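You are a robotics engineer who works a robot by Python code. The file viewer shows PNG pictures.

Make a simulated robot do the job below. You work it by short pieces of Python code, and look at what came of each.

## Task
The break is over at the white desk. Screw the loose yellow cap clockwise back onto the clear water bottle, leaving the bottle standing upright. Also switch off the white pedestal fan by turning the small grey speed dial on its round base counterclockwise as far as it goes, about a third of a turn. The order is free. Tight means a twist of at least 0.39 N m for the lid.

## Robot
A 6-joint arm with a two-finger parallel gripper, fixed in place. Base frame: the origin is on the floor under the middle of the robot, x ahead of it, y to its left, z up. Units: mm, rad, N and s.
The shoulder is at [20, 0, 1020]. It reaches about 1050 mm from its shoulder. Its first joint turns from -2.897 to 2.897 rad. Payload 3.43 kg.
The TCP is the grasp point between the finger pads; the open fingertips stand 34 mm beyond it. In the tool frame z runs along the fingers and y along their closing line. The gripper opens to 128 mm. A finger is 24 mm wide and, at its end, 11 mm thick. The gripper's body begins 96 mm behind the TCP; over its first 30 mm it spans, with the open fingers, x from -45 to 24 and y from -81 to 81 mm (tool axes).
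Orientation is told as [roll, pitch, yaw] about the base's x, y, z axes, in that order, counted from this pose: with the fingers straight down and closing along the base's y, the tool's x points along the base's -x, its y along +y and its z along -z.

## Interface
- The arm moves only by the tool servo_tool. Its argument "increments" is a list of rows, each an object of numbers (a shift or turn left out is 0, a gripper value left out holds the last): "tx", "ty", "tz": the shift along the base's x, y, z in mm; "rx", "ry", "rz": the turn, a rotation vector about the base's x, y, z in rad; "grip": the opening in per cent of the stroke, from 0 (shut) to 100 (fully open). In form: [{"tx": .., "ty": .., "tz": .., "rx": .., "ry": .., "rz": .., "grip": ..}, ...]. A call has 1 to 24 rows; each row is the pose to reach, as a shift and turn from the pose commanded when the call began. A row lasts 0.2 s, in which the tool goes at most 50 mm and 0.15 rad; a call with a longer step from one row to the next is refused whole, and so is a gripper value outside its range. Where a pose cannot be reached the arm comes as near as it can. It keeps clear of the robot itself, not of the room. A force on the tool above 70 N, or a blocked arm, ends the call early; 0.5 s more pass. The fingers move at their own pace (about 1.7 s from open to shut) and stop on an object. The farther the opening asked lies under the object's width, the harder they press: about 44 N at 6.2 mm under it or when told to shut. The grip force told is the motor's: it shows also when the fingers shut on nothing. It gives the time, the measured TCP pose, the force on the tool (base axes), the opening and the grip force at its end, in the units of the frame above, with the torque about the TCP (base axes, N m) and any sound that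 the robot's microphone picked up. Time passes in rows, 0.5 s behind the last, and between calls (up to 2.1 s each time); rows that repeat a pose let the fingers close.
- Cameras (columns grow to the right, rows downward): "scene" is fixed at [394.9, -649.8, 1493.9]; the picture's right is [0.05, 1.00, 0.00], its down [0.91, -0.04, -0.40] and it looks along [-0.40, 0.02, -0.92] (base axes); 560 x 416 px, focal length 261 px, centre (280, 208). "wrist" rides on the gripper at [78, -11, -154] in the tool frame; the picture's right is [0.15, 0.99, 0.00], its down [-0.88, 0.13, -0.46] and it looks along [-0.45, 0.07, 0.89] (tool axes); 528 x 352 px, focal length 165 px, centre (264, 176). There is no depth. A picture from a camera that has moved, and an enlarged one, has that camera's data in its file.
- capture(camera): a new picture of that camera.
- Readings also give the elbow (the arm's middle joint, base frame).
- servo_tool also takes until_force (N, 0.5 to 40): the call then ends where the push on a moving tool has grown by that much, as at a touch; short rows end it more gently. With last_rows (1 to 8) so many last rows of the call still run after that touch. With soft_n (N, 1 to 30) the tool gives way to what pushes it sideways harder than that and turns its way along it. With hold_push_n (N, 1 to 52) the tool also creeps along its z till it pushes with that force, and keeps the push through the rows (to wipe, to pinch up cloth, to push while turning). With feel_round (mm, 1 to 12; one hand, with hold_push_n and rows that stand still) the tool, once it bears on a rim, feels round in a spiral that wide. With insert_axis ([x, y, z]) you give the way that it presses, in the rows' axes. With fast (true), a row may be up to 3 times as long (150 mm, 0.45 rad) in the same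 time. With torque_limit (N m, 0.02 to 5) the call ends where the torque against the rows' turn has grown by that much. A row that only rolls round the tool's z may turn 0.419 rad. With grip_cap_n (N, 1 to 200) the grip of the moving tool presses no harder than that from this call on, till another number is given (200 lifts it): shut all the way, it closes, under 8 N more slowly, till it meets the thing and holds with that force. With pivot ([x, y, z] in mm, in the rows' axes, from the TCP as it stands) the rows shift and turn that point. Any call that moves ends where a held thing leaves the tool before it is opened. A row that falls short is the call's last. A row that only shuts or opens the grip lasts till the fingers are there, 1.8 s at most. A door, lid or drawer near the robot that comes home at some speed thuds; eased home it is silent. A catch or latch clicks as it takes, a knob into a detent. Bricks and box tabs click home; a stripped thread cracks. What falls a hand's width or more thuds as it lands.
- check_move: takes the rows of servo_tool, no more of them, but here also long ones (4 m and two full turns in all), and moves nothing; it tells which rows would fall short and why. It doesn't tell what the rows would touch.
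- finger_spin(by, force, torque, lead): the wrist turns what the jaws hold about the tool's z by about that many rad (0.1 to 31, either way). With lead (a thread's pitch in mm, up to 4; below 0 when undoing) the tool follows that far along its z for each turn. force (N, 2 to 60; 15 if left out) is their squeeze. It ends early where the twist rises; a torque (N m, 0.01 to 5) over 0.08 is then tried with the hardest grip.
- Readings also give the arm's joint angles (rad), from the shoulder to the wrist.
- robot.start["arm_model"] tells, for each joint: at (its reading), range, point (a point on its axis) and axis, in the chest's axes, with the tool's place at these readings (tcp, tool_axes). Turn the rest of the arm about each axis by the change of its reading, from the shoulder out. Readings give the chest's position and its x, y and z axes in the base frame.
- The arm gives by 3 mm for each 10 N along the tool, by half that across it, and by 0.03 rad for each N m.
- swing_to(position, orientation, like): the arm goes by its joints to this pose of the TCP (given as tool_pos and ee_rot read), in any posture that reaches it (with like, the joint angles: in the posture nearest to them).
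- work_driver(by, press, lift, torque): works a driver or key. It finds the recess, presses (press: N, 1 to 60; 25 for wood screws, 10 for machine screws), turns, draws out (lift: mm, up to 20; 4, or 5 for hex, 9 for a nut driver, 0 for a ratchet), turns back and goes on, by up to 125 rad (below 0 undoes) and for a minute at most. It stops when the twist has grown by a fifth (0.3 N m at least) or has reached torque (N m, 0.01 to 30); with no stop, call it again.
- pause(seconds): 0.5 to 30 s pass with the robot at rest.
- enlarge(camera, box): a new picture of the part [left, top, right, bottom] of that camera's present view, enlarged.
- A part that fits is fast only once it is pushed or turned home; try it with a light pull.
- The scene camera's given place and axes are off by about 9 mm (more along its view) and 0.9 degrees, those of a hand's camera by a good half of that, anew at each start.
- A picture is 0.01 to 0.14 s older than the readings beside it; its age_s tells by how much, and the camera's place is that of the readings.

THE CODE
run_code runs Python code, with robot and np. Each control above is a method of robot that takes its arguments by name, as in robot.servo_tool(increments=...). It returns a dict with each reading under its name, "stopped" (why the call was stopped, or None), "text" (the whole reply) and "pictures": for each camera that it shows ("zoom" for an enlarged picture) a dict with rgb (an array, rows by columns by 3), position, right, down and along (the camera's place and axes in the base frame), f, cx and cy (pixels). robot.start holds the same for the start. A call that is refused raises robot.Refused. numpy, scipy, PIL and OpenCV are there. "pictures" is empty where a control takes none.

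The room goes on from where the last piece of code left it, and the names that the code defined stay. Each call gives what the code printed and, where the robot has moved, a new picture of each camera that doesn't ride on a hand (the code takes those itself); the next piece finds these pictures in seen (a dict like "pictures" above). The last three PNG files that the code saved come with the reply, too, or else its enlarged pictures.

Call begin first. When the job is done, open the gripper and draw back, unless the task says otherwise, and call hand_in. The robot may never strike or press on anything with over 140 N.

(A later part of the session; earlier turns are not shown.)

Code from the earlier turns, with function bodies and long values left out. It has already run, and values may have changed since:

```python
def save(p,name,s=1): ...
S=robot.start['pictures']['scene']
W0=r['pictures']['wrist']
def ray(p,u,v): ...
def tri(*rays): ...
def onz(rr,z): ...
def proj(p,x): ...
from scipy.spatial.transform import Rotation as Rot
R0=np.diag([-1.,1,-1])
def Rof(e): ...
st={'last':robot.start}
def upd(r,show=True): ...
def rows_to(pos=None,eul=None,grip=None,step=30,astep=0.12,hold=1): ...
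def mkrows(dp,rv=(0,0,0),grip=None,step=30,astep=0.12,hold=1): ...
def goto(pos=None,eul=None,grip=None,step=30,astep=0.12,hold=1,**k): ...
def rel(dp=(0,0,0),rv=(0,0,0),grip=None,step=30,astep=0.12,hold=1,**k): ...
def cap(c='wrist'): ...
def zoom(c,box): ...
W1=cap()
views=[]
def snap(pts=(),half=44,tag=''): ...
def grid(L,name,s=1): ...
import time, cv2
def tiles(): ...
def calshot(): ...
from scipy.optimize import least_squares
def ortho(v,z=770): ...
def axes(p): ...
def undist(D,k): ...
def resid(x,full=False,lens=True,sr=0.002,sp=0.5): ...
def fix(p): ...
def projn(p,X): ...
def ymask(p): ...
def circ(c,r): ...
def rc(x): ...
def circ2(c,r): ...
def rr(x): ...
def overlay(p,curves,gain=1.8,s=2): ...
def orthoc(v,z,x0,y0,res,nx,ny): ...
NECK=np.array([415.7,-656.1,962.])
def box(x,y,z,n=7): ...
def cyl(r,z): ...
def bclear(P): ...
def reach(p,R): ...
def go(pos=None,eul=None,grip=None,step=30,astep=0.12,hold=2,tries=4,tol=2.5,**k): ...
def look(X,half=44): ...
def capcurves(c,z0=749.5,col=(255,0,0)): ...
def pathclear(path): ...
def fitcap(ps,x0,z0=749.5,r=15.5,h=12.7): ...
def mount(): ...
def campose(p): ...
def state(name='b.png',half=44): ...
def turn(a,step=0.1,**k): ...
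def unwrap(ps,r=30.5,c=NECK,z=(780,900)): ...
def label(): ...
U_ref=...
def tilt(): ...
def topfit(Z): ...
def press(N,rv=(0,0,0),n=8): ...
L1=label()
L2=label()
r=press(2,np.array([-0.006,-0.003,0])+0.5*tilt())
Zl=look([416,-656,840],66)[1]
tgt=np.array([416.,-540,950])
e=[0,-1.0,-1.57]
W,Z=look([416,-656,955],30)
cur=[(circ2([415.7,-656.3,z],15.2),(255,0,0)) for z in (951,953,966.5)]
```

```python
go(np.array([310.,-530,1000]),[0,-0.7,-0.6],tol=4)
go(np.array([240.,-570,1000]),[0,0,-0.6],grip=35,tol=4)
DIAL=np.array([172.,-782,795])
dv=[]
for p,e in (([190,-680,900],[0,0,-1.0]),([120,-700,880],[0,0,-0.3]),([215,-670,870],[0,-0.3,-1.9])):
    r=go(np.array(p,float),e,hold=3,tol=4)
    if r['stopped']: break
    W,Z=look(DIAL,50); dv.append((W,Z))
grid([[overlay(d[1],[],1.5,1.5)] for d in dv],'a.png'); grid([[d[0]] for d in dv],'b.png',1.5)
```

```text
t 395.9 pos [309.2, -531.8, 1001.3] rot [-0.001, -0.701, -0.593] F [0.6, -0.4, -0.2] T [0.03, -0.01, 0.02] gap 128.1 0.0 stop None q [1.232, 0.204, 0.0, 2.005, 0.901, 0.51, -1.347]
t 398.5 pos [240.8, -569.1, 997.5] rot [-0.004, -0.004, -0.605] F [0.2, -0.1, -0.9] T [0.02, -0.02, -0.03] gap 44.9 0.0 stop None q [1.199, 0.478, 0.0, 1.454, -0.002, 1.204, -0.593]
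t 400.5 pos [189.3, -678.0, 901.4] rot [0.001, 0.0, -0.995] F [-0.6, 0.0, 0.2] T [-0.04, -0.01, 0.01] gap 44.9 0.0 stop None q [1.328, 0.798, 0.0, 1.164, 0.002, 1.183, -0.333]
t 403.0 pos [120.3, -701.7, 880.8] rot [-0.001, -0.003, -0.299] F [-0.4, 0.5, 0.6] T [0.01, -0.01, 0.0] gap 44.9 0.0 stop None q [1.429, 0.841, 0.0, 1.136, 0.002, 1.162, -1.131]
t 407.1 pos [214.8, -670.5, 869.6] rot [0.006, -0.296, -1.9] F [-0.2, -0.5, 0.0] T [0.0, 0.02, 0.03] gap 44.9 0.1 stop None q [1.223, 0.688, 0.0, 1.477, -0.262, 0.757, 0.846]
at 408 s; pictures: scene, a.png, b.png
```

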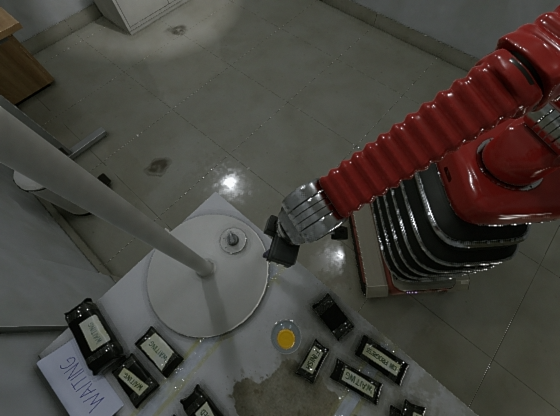

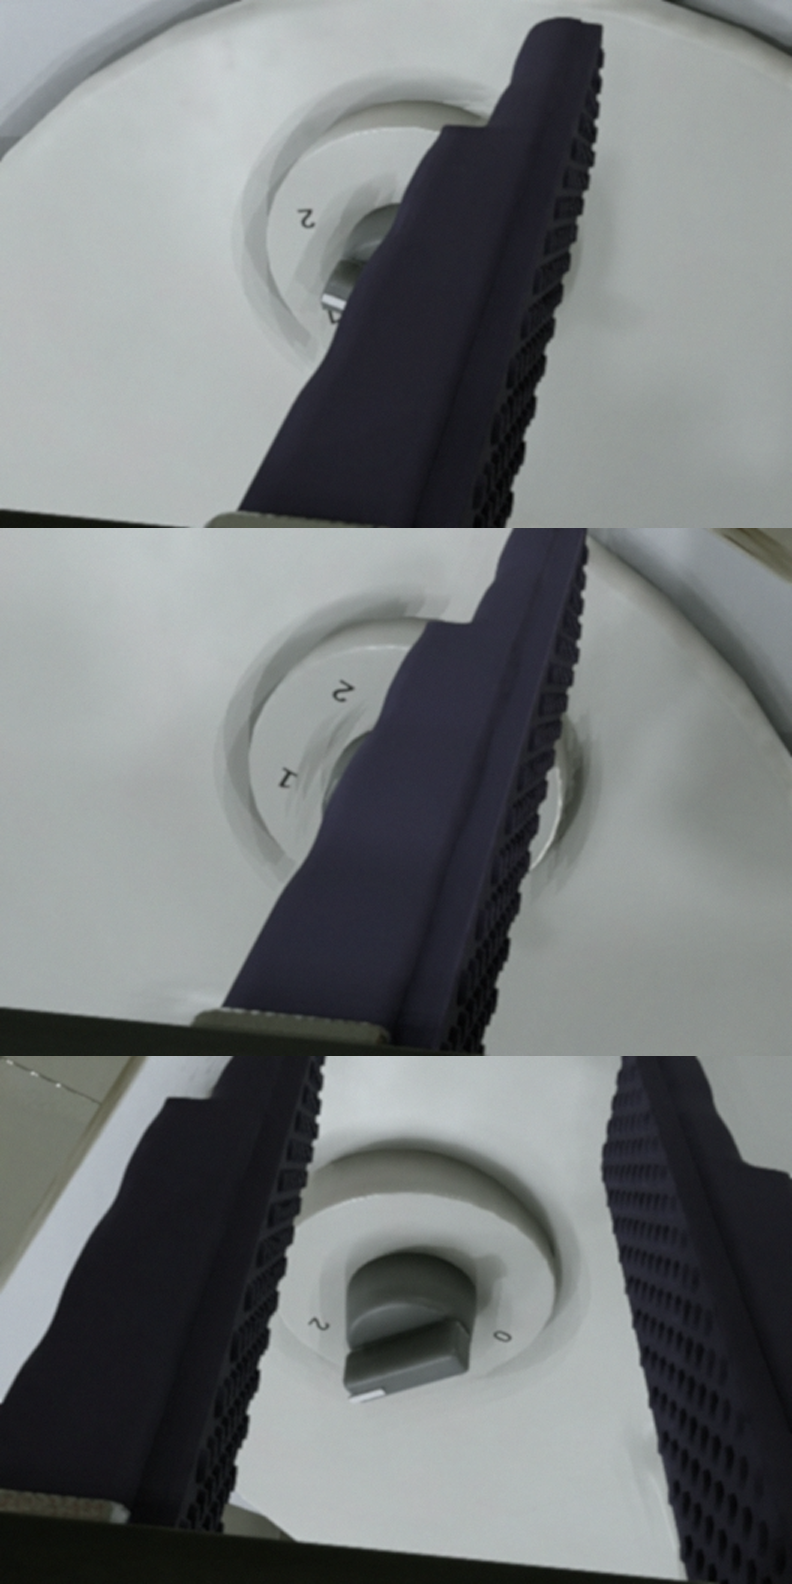

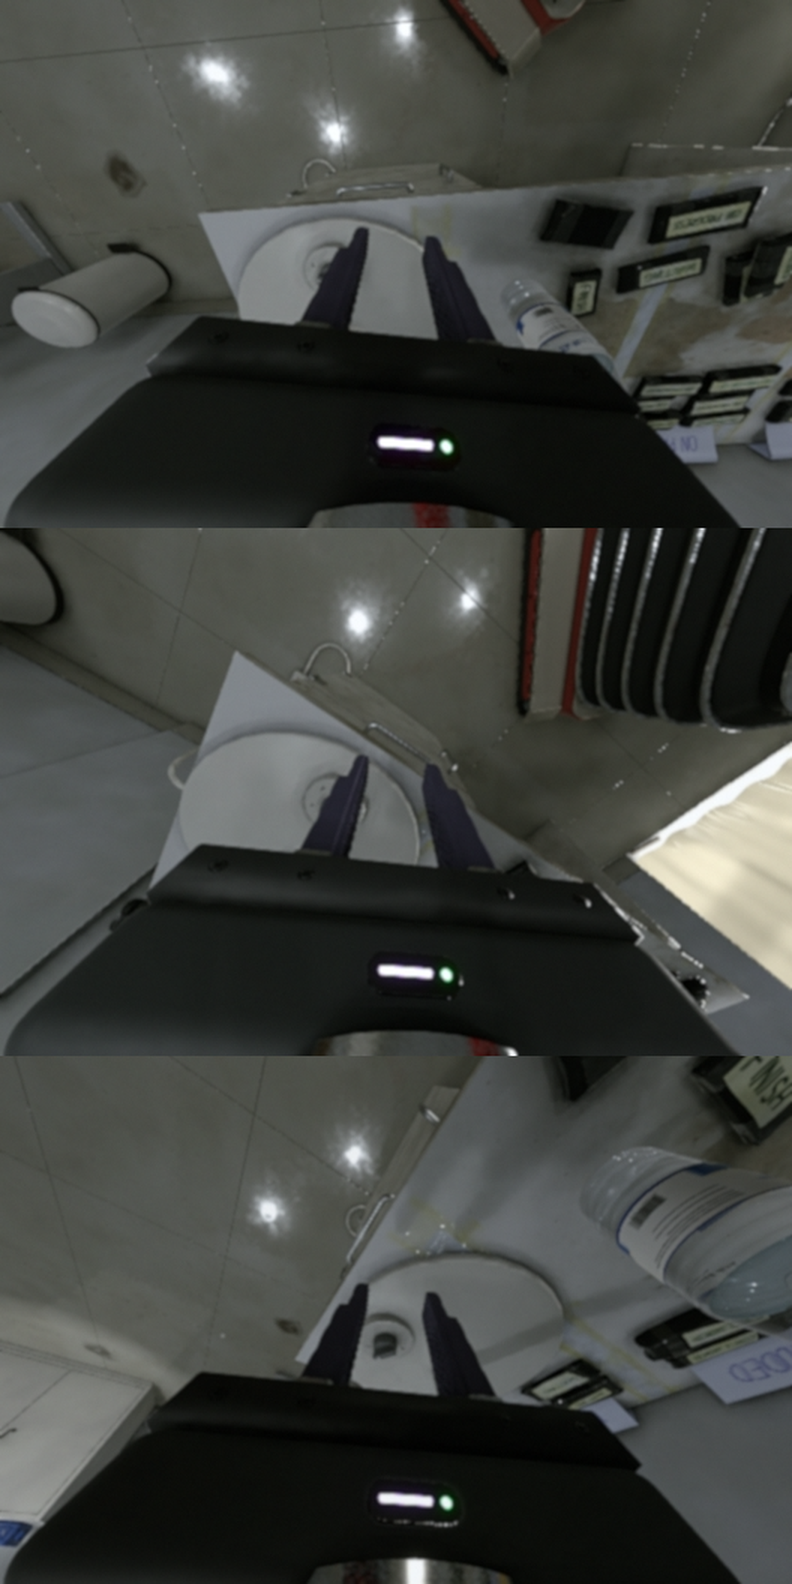

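```python
dv=[dv[2]]
for p,e in (([165,-715,880],[0,0,-1.4]),([120,-745,880],[0,0,-0.5])):
    r=go(np.array(p,float),e,grip=100,hold=3,tol=4)
    if r['stopped']: break
    W,Z=look(DIAL,44); dv.append((W,Z))
grid([[overlay(d[1],[],1.5,2)] for d in dv[1:]],'a.png')
save(overlay(dv[0][1],[],1.5,2),'b.png')
def vline(x,y): return np.array([[x,y,z] for z in np.linspace(790,1300,40)])
def polecur(p,c,r):
    d=np.array(c)-p['position'][:2]; D=np.linalg.norm(d); d/=D; n=np.array([-d[1],d[0]]); out=[]
    for s in (1,-1):
        q=np.array(c)+s*n*r*np.sqrt(1-r*r/D/D)-d*r*r/D; L=vline(*q); L=L[(L-p['position'])@p['along']>20]; out.append((L,(255,0,0)))
    return out
pv=[fix(W1),fix(views[1]['W']),fix(views[2]['W']),fix(W0)]
PC=(240,-855)
o=[overlay(p,polecur(p,PC,16),1.5,1.5) for p in pv]; grid([o[:2],o[2:]],'c.png')
```

```text
t 411.4 pos [165.2, -715.2, 879.6] rot [-0.004, 0.003, -1.4] F [0.2, -0.2, 0.5] T [0.0, -0.01, 0.04] gap 127.7 0.0 stop None q [1.368, 0.909, 0.0, 1.014, -0.005, 1.22, 0.033]
t 414.3 pos [120.8, -743.8, 880.5] rot [0.001, 0.004, -0.5] F [-0.1, 0.0, 0.5] T [0.02, 0.0, -0.01] gap 127.7 0.0 stop None q [1.436, 0.986, 0.0, 0.867, -0.003, 1.29, -0.935]
at 415 s; pictures: scene, a.png, b.png, c.png
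```

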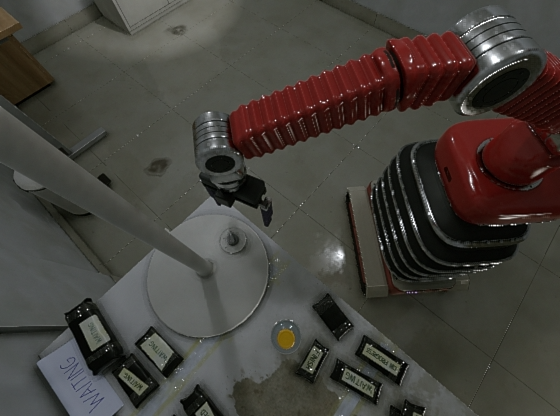

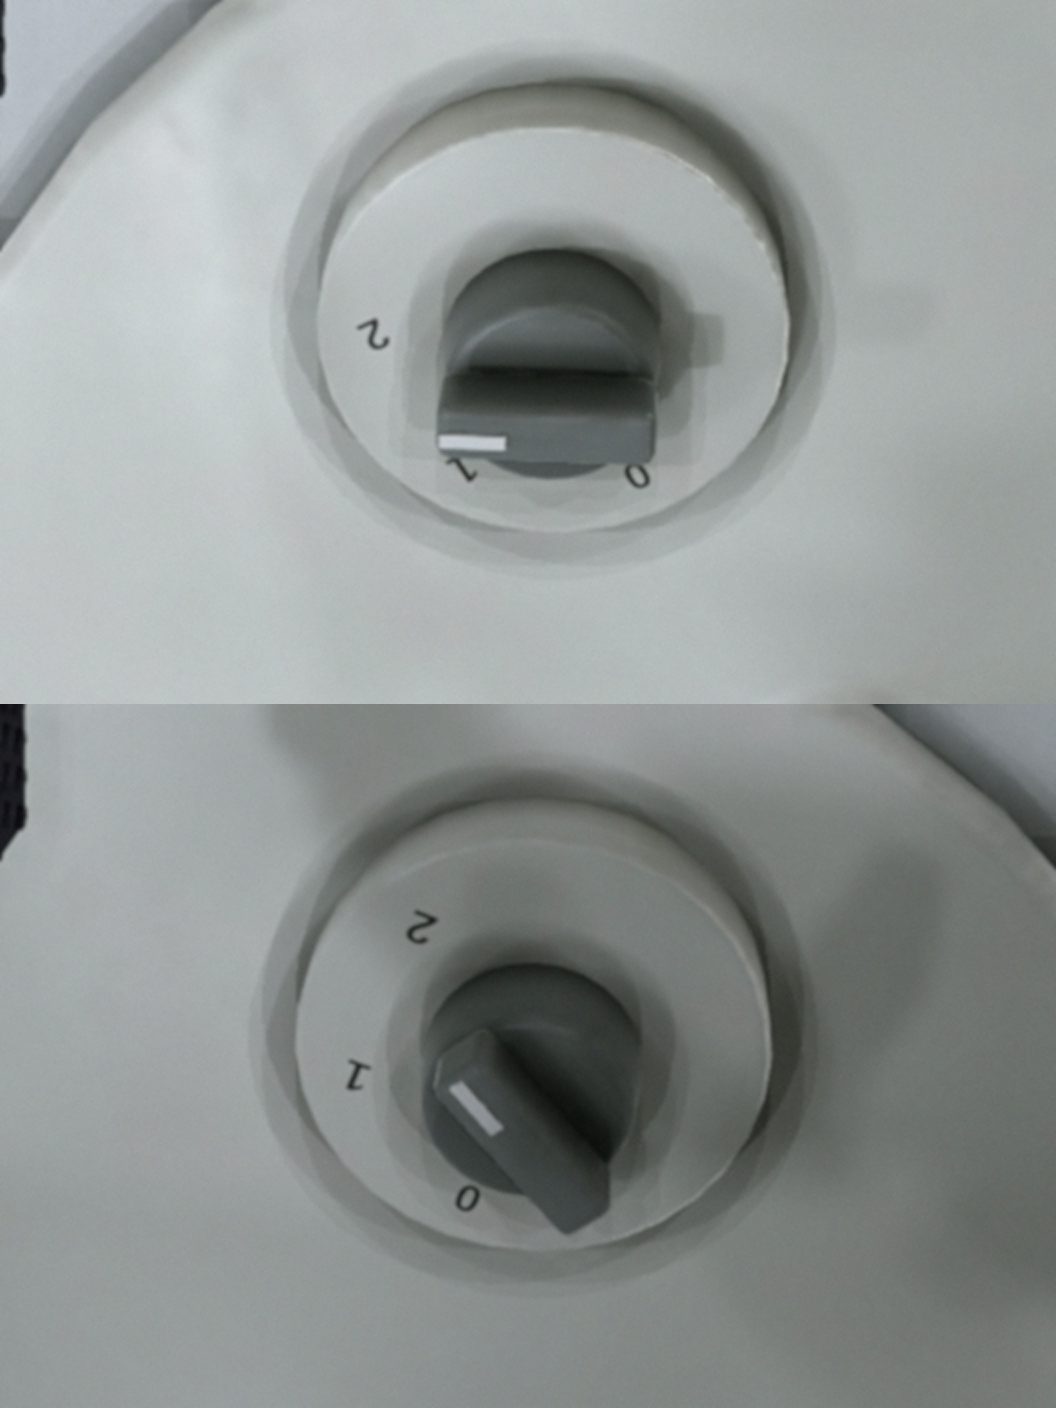

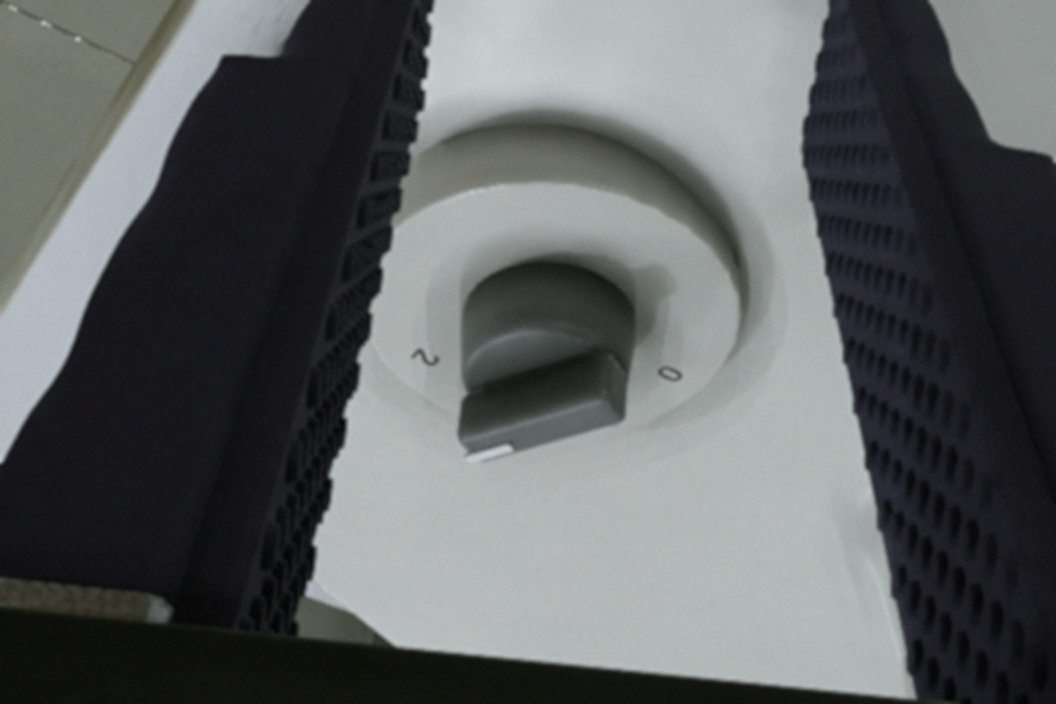

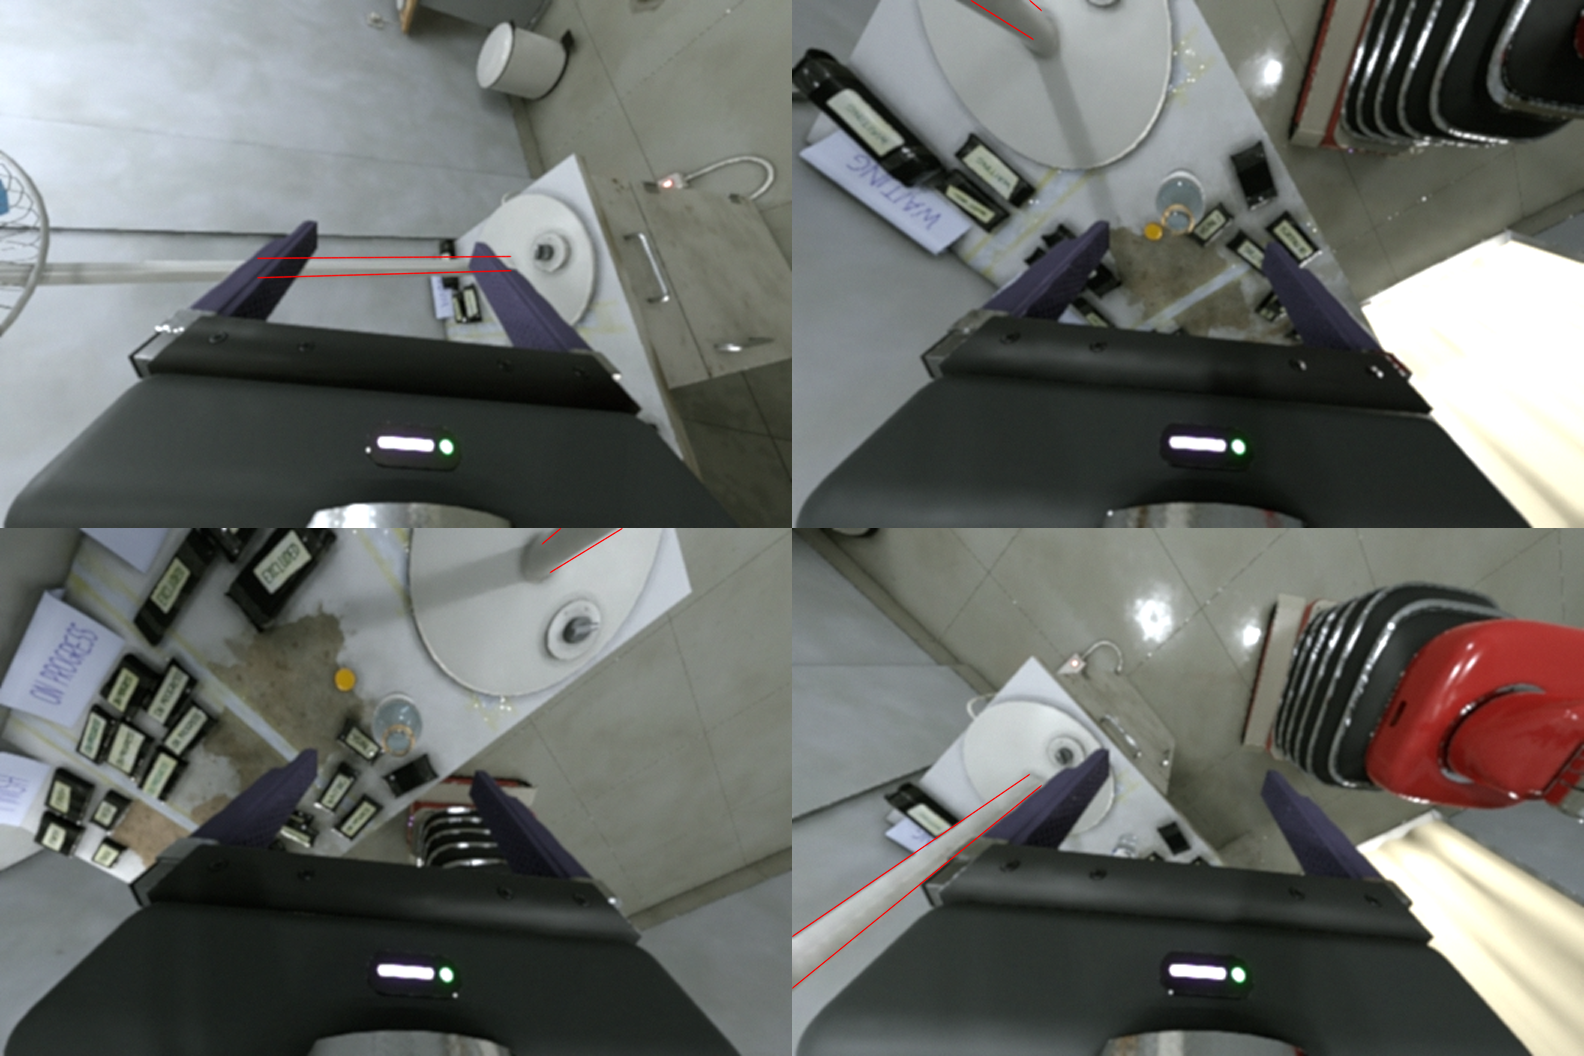

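```python
C_,A_,B_=[d[1] for d in dv]
def T3(a,b,c=None):
    rs=[ray(A_,a[0]/2,a[1]/2),ray(B_,b[0]/2,b[1]/2)]+([ray(C_,c[0]/2,c[1]/2)] if c else []); return tri(*rs)
d2=T3((373,335),(421,223),(424,357)); d0=T3((637,476),(467,494),(670,374)); d1=T3((462,470),(357,372))
mi=T3((505,443),(497,427),(511,448)); mo=T3((439,441),(455,381),(467,459))
print(d2,d1,d0,mi,mo,sep='\n')
zp=(d2[0][2]+d0[0][2])/2
edgeA=[(320,320),(345,210),(440,143),(550,127),(660,150),(740,210),(788,330),(750,445),(650,513),(550,531),(440,508),(350,425)]
edgeB=[(296,330),(325,220),(420,152),(530,134),(650,165),(740,245),(770,350),(735,465),(640,530),(530,545),(420,515),(330,440)]
for p,E in ((A_,edgeA),(B_,edgeB)):
    P=np.array([onz(ray(p,u/2,v/2),zp) for u,v in E])
    s=least_squares(lambda x:np.hypot(P[:,0]-x[0],P[:,1]-x[1])-x[2],[170,-780,35]); print(s.x.round(1),abs(s.fun).max().round(1))
    for d in (d2,d1,d0): print('  ',np.degrees(np.arctan2(d[0][1]-s.x[1],d[0][0]-s.x[0])).round(1),end='')
    print()
zt=mi[0][2]
print([onz(ray(A_,u/2,v/2),zt-0.5) for u,v in ((439,416),(654,418),(654,463),(437,460))])
print([onz(ray(B_,u/2,v/2),zt-0.5) for u,v in ((467,358),(607,497),(568,530),(434,388))])
```

```text
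(array([ 150. , -789.5,  786.6]), [0.7, 0.7, 1.3])
(array([ 168.6, -808.2,  788.4]), [0.1, 0.1])
(array([ 194.4, -802.1,  786.5]), [0.5, 0.6, 1.1])
(array([ 170.2, -784.5,  813.8]), [0.5, 0.6, 1.1])
(array([ 161.7, -786.9,  813.5]), [0.6, 0.7, 1.2])
[ 175.4 -783.1   34.7] 1.2
   -165.9   -105.1   -44.9
[ 175.7 -783.3   34.8] 1.0
   -166.4   -105.9   -45.1
[array([ 161. , -783.8,  813.3]), array([ 188.6, -775.5,  813.3]), array([ 190.8, -782.4,  813.3]), array([ 162.5, -790.7,  813.3])]
[array([ 159.8, -784.5,  813.3]), array([ 186.7, -775.7,  813.3]), array([ 189.7, -782.7,  813.3]), array([ 162.4, -790.4,  813.3])]
at 415 s; pictures: none, as the robot has not moved
```

```python
def onx(rr,x):
    o,d=rr; return (o+d*(x-o[0])/d[0]).round(1)
for u,v in ((605,60),(606,118),(818,60),(812,105),(607,148),(797,138),(580,125),(819,110),(683,160),(735,160)):
    print((u,v),onx(ray(S,u/2,v/2),58+24)-[58.1,-543.3,1120.3])
save({'rgb':S['rgb'][0:140,270:430]},'a.png',6)
KN=np.array([175.4,-783.2,813.5]); POLE=np.array([242.,-856])
HB=np.r_[box((-27,27),(-70,70),(-165,-96)),box((-45,0),(-22,22),(-165,-96)),box((30,105),(-40,20),(-200,-135)),cyl(50,(-300,-165))]
away=np.r_[KN[:2]-POLE,0]; away/=np.linalg.norm(away)
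def Rlean(yaw,a): return Rot.from_rotvec(np.cross([0,0,1.],away)*a).as_matrix()@Rof([0,0,yaw])
for a in (0,0.06,0.1):
    o=[]
    for yaw in np.arange(-2.85,-0.6,0.2):
        R=Rlean(yaw,a); P=(HB-[0,0,29])@R.T+KN-[0,0,6]; o.append(round(np.hypot(*(P[:,:2]-POLE).T).min()-17))
    print(a,o,round(reach(KN-[0,0,6]-29*R[:,2],R)))
```

```text
(605, 60) [ 23.9 -65.1 177.5]
(606, 118) [ 23.9 -61.5 140.7]
(818, 60) [ 23.9  62.9 173.7]
(812, 105) [ 23.9  72.1 145. ]
(607, 148) [ 23.9 -59.  118.2]
(797, 138) [ 23.9  72.4 121. ]
(580, 125) [ 23.9 -78.3 136.3]
(819, 110) [ 23.9  78.4 141.4]
(683, 160) [ 23.9  -3.6 106.2]
(735, 160) [ 23.9  34.3 104.7]
0 [8, 9, 12, 11, 7, 11, 23, 32, 32, 32, 32, 32] 801
0.06 [15, 16, 19, 18, 14, 18, 29, 40, 39, 42, 44, 43] 787
0.1 [20, 21, 25, 23, 20, 23, 33, 46, 44, 47, 49, 48] 778
at 415 s; pictures: a.png
```

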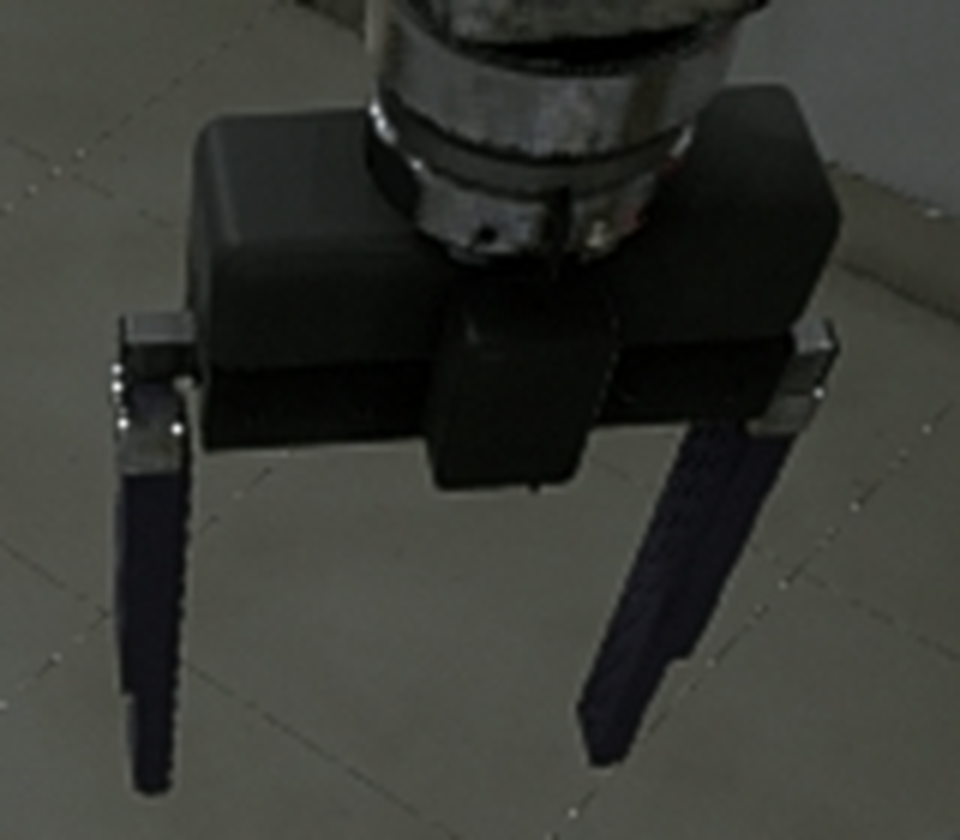

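```python
print(T3((652,377),(609,455),(603,349)))
print([onz(ray(A_,548/2,306/2),z) for z in (796,798,800,802)])
LEAN=0.09; YS=np.radians(16.3-180)
def eul(R): return Rot.from_matrix(R@R0).as_euler('xyz')
RS=Rlean(YS,LEAN); ED=eul(RS); print(ED)
GRIPPT=np.array([175.4,-783.2,808.5]); TD=GRIPPT-29*RS[:,2]; print(TD)
go(np.array([145.,-720,880]),[0,0,-1.2],grip=24,tol=4)
go(np.array([145.,-725,880]),ED,tol=4)
r=go(TD-22*RS[:,2],ED,step=10,hold=3,until_force=4,tol=1.5,tries=2)
def knobcur(ang):
    a=np.radians(ang); d=np.array([np.cos(a),np.sin(a),0]); n=np.array([-d[1],d[0],0])
    B=np.array([KN+14.7*s*d+4*t*n for s,t in ((1,1),(1,-1),(-1,-1),(-1,1),(1,1))])
    return [(B,(255,0,0)),(circ2([KN[0],KN[1],786.5],34.7),(0,255,0))]
W,Z=look(KN,50); save(overlay(Z,knobcur(16.3),1.5),'a.png'); save(W,'b.png',2); save(zoom('scene',[130,130,330,280]),'c.png',1.7)
print(campose(cap())[0],TD-22*RS[:,2])
```

```text
(array([ 187.9, -776. ,  801. ]), [1.0, 0.1, 1.0])
[array([ 172.3, -772.8,  796. ]), array([ 172.1, -771.7,  798. ]), array([ 171.8, -770.5,  800. ]), array([ 171.6, -769.4,  802. ])]
[ 0.08082791  0.03962663 -2.85550143]
[ 173.6406535  -781.2768705   837.38262926]
t 418.7 pos [144.3, -719.4, 879.9] rot [-0.003, -0.003, -1.201] F [-0.5, 0.9, 0.5] T [0.01, 0.02, 0.04] gap 30.8 0.1 stop None q [1.4, 0.911, 0.0, 1.009, -0.002, 1.216, -0.199]
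t 422.1 pos [144.7, -725.5, 880.5] rot [0.081, 0.037, -2.861] F [-0.2, -0.6, 0.2] T [0.03, -0.03, 0.02] gap 30.8 0.1 stop None q [1.417, 0.873, 0.0, 1.084, 0.054, 1.112, 1.424]
t 426.8 pos [172.6, -780.6, 858.7] rot [0.08, 0.037, -2.862] F [0.5, 0.7, 0.1] T [0.0, 0.02, -0.02] gap 30.8 0.1 stop None q [1.395, 1.115, 0.0, 0.675, 0.049, 1.276, 1.456]
[ 171.6480472  -779.82872482  857.57696684] [ 172.30597685 -779.81794467  859.29358938]
at 429 s; pictures: scene, a.png, b.png, c.png
```

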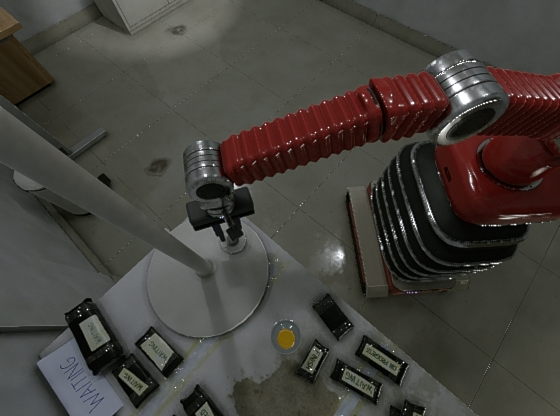

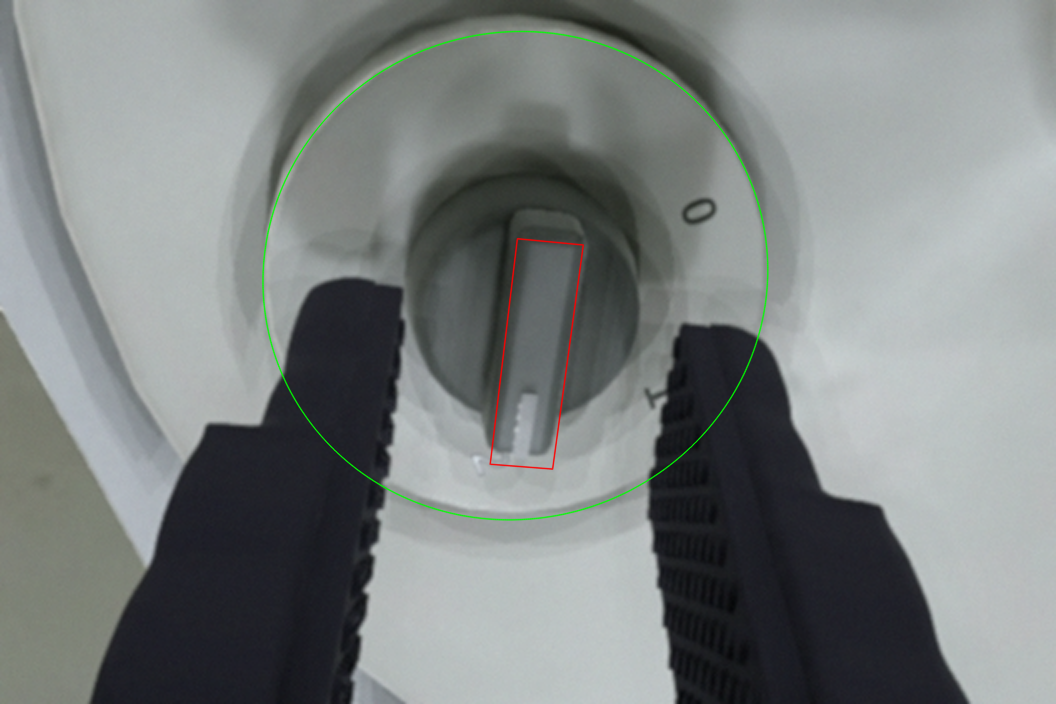

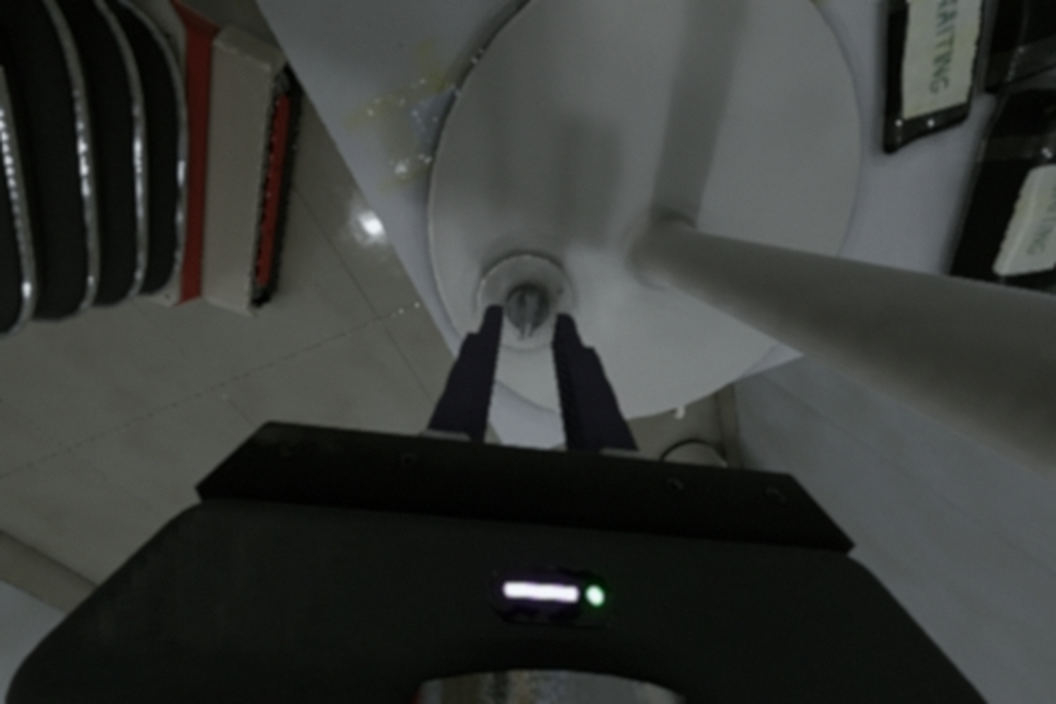

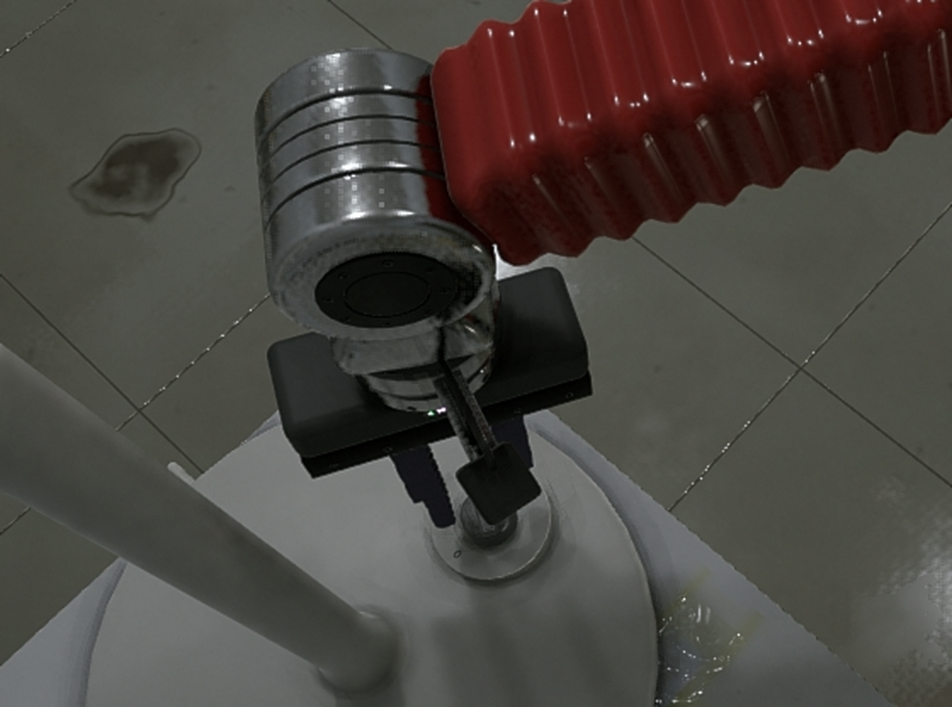

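```python
TD=GRIPPT-30*RS[:,2]+[0.5,0,0]
r=go(TD,ED,step=3,hold=3,until_force=3,tol=1.5,tries=2)
print(campose(cap())[0],TD)
if not r['stopped']:
    r=upd(robot.servo_tool(increments=[{'grip':0}]*3,grip_cap_n=20))
    upd(robot.pause(seconds=0.5))
W,Z=look(KN,50); save(overlay(Z,knobcur(16.3),1.5),'a.png')
```

```text
t 434.6 pos [173.6, -779.9, 838.0] rot [0.086, 0.042, -2.855] F [-0.3, 0.3, 0.2] T [0.02, 0.01, 0.02] gap 30.8 0.0 stop None q [1.391, 1.124, 0.0, 0.716, 0.054, 1.223, 1.449]
[ 174.17149283 -780.15223342  835.81000749] [ 174.07998638 -781.21055569  838.37858199]
t 437.4 pos [174.7, -780.7, 837.8] rot [0.091, 0.039, -2.858] F [2.1, -8.4, 0.1] T [0.04, 0.04, -0.04] gap 9.6 27.0 stop None q [1.391, 1.122, 0.0, 0.717, 0.052, 1.215, 1.45]
t 438.1 pos [174.7, -780.7, 837.8] rot [0.091, 0.039, -2.858] F [2.1, -8.0, 0.1] T [0.02, 0.04, -0.01] gap 9.6 27.3 stop None q [1.391, 1.122, 0.0, 0.717, 0.052, 1.215, 1.45]
at 439 s; pictures: scene, a.png
```

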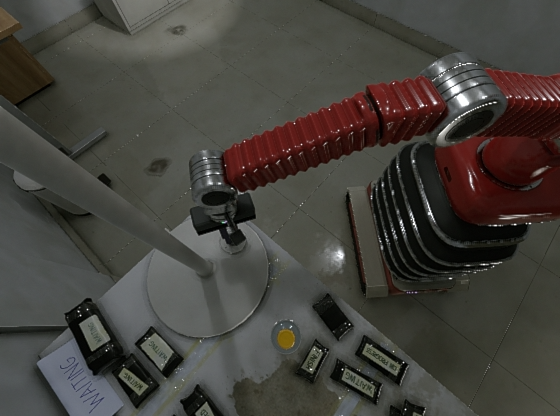

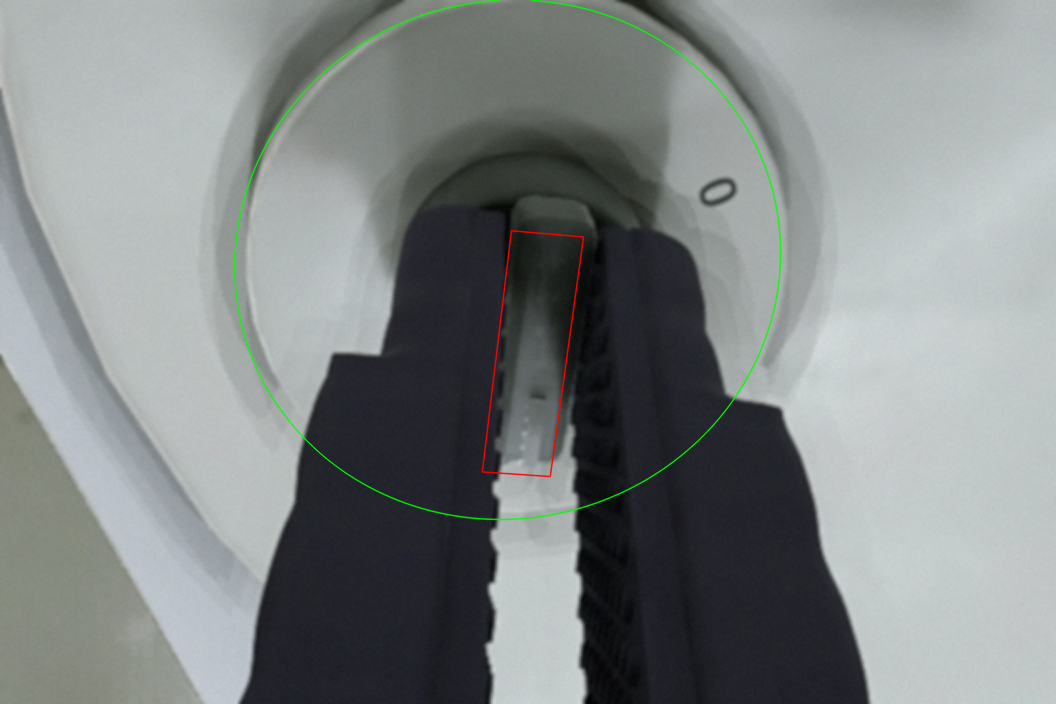

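```python
def relieve():
    F=np.array(st['last']['contact_force']); 
    if np.hypot(*F[:2])>3:
        rel([F[0]*0.15,F[1]*0.15,0],hold=2); upd(robot.pause(seconds=0.5))
relieve()
def dturn(a,step=0.06,**k):
    ax=-Rof(st['last']['ee_rot'])[:,2]; n=int(np.ceil(abs(a)/step))
    rows=[dict(zip(('rx','ry','rz'),map(float,ax*a*(i+1)/n))) for i in range(n)]
    r=upd(robot.servo_tool(increments=rows,**k))
    ex=[l for l in r['text'].split('\n') if not l.split(':')[0] in ('time','tool_pos','ee_rot','contact_force','ft_torque','finger_gap','finger_force','joint angles','elbow','chest position','chest axes') and not l.startswith('joints allow')]
    if ex: print('   >>',ex)
    return r
for a in (0.35,0.35,0.35):
    r=dturn(a,torque_limit=0.3)
    if r['stopped']: break
    relieve()
W,Z=look(KN,50); save(overlay(Z,knobcur(76.3),1.5),'a.png')
```

```text
t 441.4 pos [174.8, -780.9, 837.8] rot [0.086, 0.041, -2.857] F [1.8, -1.7, 1.1] T [0.12, 0.06, 0.0] gap 9.6 26.4 stop None q [1.391, 1.129, 0.0, 0.702, 0.052, 1.227, 1.452]
t 442.1 pos [174.8, -780.9, 837.8] rot [0.086, 0.041, -2.857] F [2.3, -1.7, 1.0] T [0.12, 0.04, 0.01] gap 9.6 26.9 stop None q [1.391, 1.131, 0.0, 0.702, 0.052, 1.229, 1.452]
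t 443.8 pos [174.5, -780.9, 837.8] rot [0.09, 0.018, -2.509] F [1.4, -1.9, 0.8] T [0.3, -0.12, 0.0] gap 9.7 27.0 stop None q [1.393, 1.143, 0.0, 0.675, 0.058, 1.251, 1.098]
t 445.6 pos [174.2, -780.7, 837.9] rot [0.094, -0.014, -2.159] F [3.1, 1.5, 1.9] T [0.14, 0.03, -0.03] gap 9.7 26.9 stop None q [1.395, 1.136, 0.0, 0.688, 0.061, 1.241, 0.747]
t 446.4 pos [174.3, -780.7, 837.9] rot [0.091, -0.016, -2.161] F [0.9, 2.1, 2.2] T [0.2, 0.06, 0.0] gap 9.6 26.6 stop None q [1.395, 1.138, 0.0, 0.686, 0.059, 1.243, 0.749]
t 447.1 pos [174.3, -780.7, 837.9] rot [0.091, -0.016, -2.161] F [1.4, 1.6, 1.3] T [0.19, 0.05, 0.02] gap 9.6 26.6 stop None q [1.393, 1.138, 0.0, 0.686, 0.059, 1.243, 0.75]
t 448.8 pos [174.9, -781.8, 838.1] rot [0.081, -0.045, -1.808] F [0.8, -2.6, 2.2] T [0.21, 0.15, -0.01] gap 9.6 26.8 stop None q [1.395, 1.138, 0.0, 0.686, 0.059, 1.244, 0.394]
   >> ['heard: click']
at 449 s; pictures: scene, a.png
```

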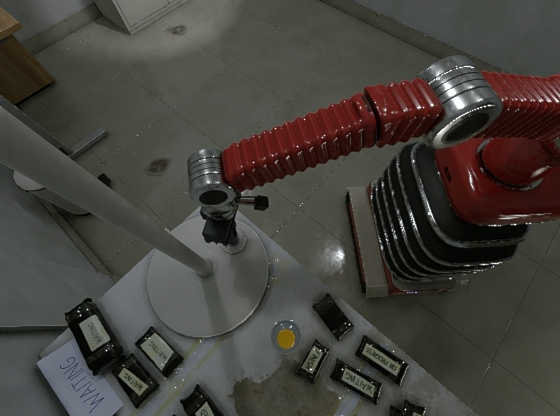

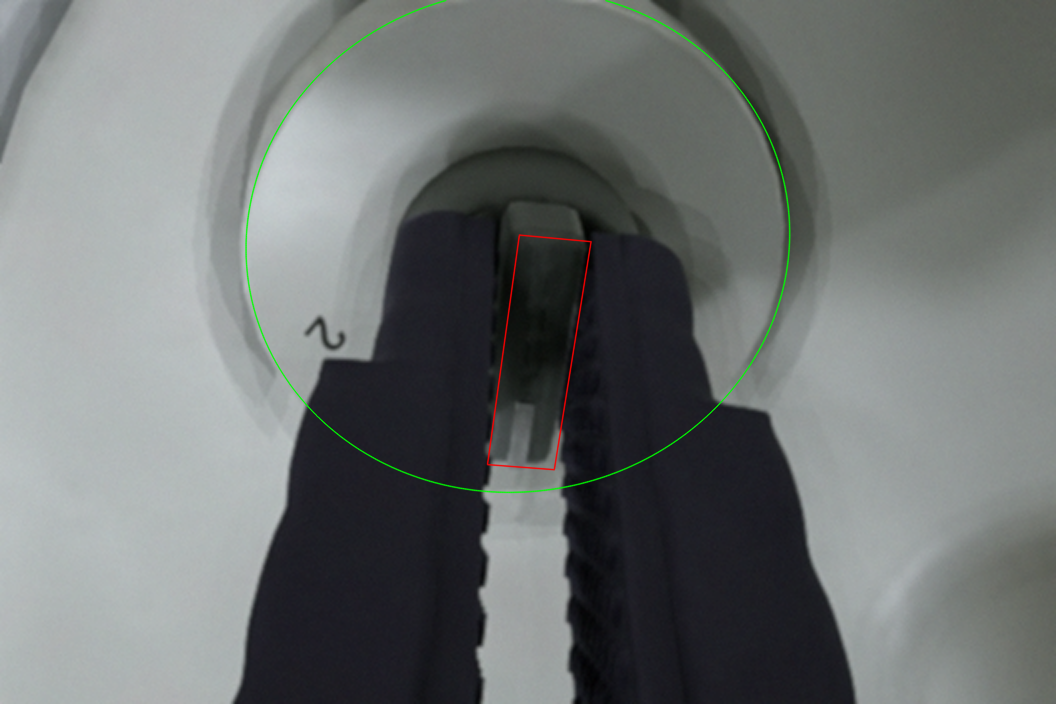

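```python
for a in (0.42,0.42):
    r=dturn(a,torque_limit=0.25)
    if r['stopped']: break
    relieve()
if not r['stopped']:
    for i in range(7):
        r=dturn(0.05,step=0.02,torque_limit=0.2)
        if r['stopped'] or r['ft_torque'][2]<-0.17: break
W,Z=look(KN,50); save(overlay(Z,knobcur(136.3),1.5),'a.png')
```

```text
t 453.1 pos [174.7, -781.6, 838.3] rot [0.052, -0.074, -1.394] F [0.7, -2.0, 3.0] T [0.07, 0.23, 0.01] gap 9.3 25.3 stop None q [1.393, 1.136, 0.0, 0.689, 0.056, 1.241, -0.017]
t 455.1 pos [174.3, -780.9, 837.6] rot [0.02, -0.09, -0.97] F [-2.0, 0.9, 2.3] T [0.04, 0.28, 0.02] gap 9.2 23.7 stop None q [1.395, 1.136, 0.0, 0.689, 0.058, 1.241, -0.443]
t 456.1 pos [174.2, -780.9, 837.6] rot [0.019, -0.093, -0.916] F [-2.6, -0.2, 1.6] T [0.03, 0.27, -0.02] gap 9.2 24.4 stop None q [1.395, 1.138, 0.0, 0.686, 0.059, 1.244, -0.494]
t 457.1 pos [174.3, -781.0, 837.6] rot [0.007, -0.091, -0.869] F [-2.0, -0.3, 1.9] T [0.02, 0.34, -0.01] gap 9.1 24.2 stop None q [1.395, 1.138, 0.0, 0.684, 0.056, 1.244, -0.541]
t 458.1 pos [174.2, -781.1, 837.6] rot [0.008, -0.092, -0.821] F [-2.7, 0.7, 2.3] T [0.04, 0.29, 0.02] gap 9.1 23.5 stop None q [1.395, 1.141, 0.0, 0.679, 0.059, 1.25, -0.593]
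   >> ['heard: click']
t 459.4 pos [174.3, -781.1, 837.6] rot [0.004, -0.089, -0.783] F [-2.1, 0.4, 1.6] T [-0.08, 0.11, -0.03] gap 9.1 23.2 stop stopped in row 3: the torque grew by the amount asked; the commanded pose is now the measured one q [1.395, 1.141, 0.0, 0.677, 0.056, 1.251, -0.625]
   >> ['stopped in row 3: the torque grew by the amount asked; the commanded pose is now the measured one']
at 460 s; pictures: scene, a.png
```

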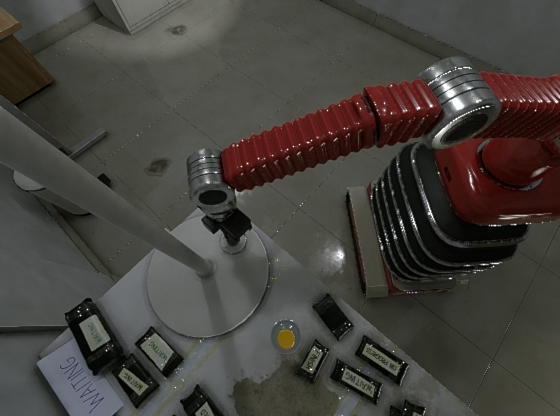

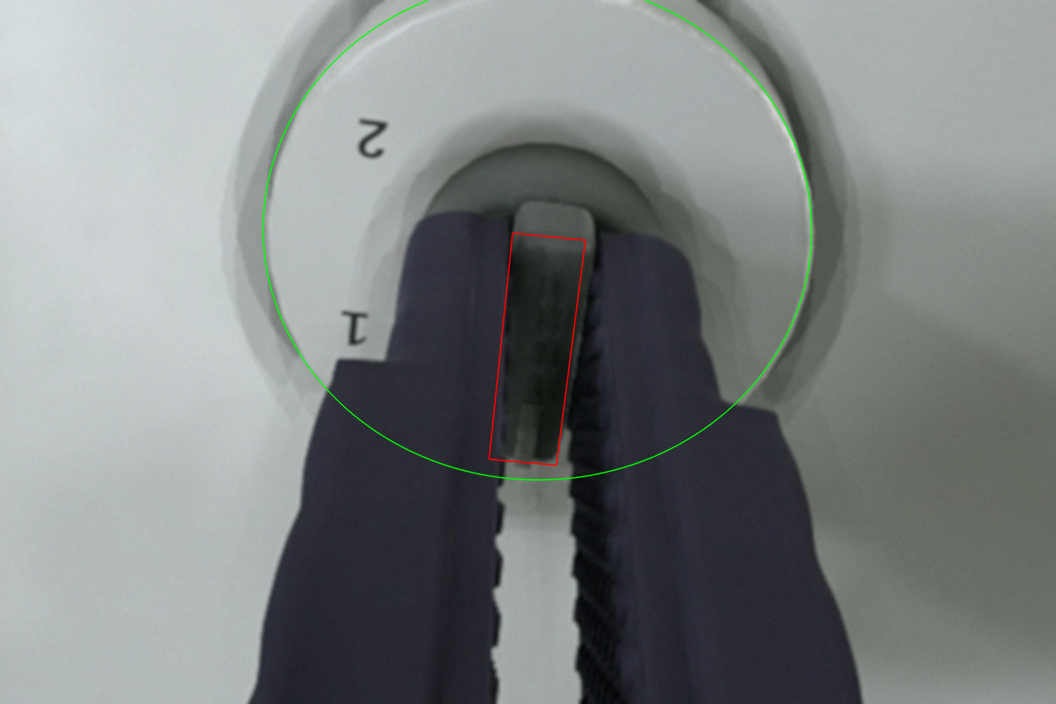

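```python
r=dturn(0.04,step=0.01,torque_limit=0.2)
upd(robot.servo_tool(increments=[{'grip':24}]*3))
zt_=Rof(st['last']['ee_rot'])[:,2]
rel(-35*zt_,step=7)
go(np.array([150.,-730,885]),[0,0,-0.8],step=15,tol=4)
go(np.array([140.,-725,885]),[0,0,-0.8],grip=100,hold=5,tol=4)
W,Z=look(KN,44); save(overlay(Z,knobcur(135),1.5),'a.png')
m=cv2.cvtColor(Z['rgb'],cv2.COLOR_RGB2GRAY)
save(zoom('scene',[190,200,290,280]),'b.png',1.5)
```

```text
t 462.9 pos [174.3, -781.1, 837.6] rot [0.003, -0.089, -0.783] F [0.0, 1.4, 1.3] T [-0.03, -0.01, 0.02] gap 9.1 23.6 stop stopped in row 3: the torque grew by the amount asked; the commanded pose is now the measured one q [1.393, 1.141, 0.0, 0.679, 0.054, 1.25, -0.625]
   >> ['stopped in row 3: the torque grew by the amount asked; the commanded pose is now the measured one']
t 464.2 pos [173.3, -781.5, 837.2] rot [0.003, -0.089, -0.783] F [-0.5, -0.9, 0.2] T [0.0, -0.02, 0.02] gap 31.0 0.1 stop None q [1.393, 1.141, 0.0, 0.679, 0.054, 1.25, -0.625]
t 465.7 pos [171.0, -779.4, 872.9] rot [0.003, -0.089, -0.783] F [0.2, -0.4, -0.6] T [-0.02, 0.03, 0.02] gap 31.0 0.1 stop None q [1.396, 1.103, 0.0, 0.663, 0.054, 1.304, -0.625]
t 467.4 pos [151.3, -729.7, 883.6] rot [-0.002, 0.0, -0.802] F [-0.4, -0.2, -0.2] T [0.02, 0.01, 0.0] gap 31.0 0.1 stop None q [1.395, 0.941, 0.0, 0.942, -0.002, 1.253, -0.59]
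t 469.1 pos [138.9, -725.5, 884.7] rot [0.001, 0.0, -0.802] F [0.2, 0.0, -0.3] T [-0.01, 0.0, 0.0] gap 127.9 0.0 stop None q [1.408, 0.923, 0.0, 0.972, 0.0, 1.248, -0.607]
at 470 s; pictures: scene, a.png, b.png
```

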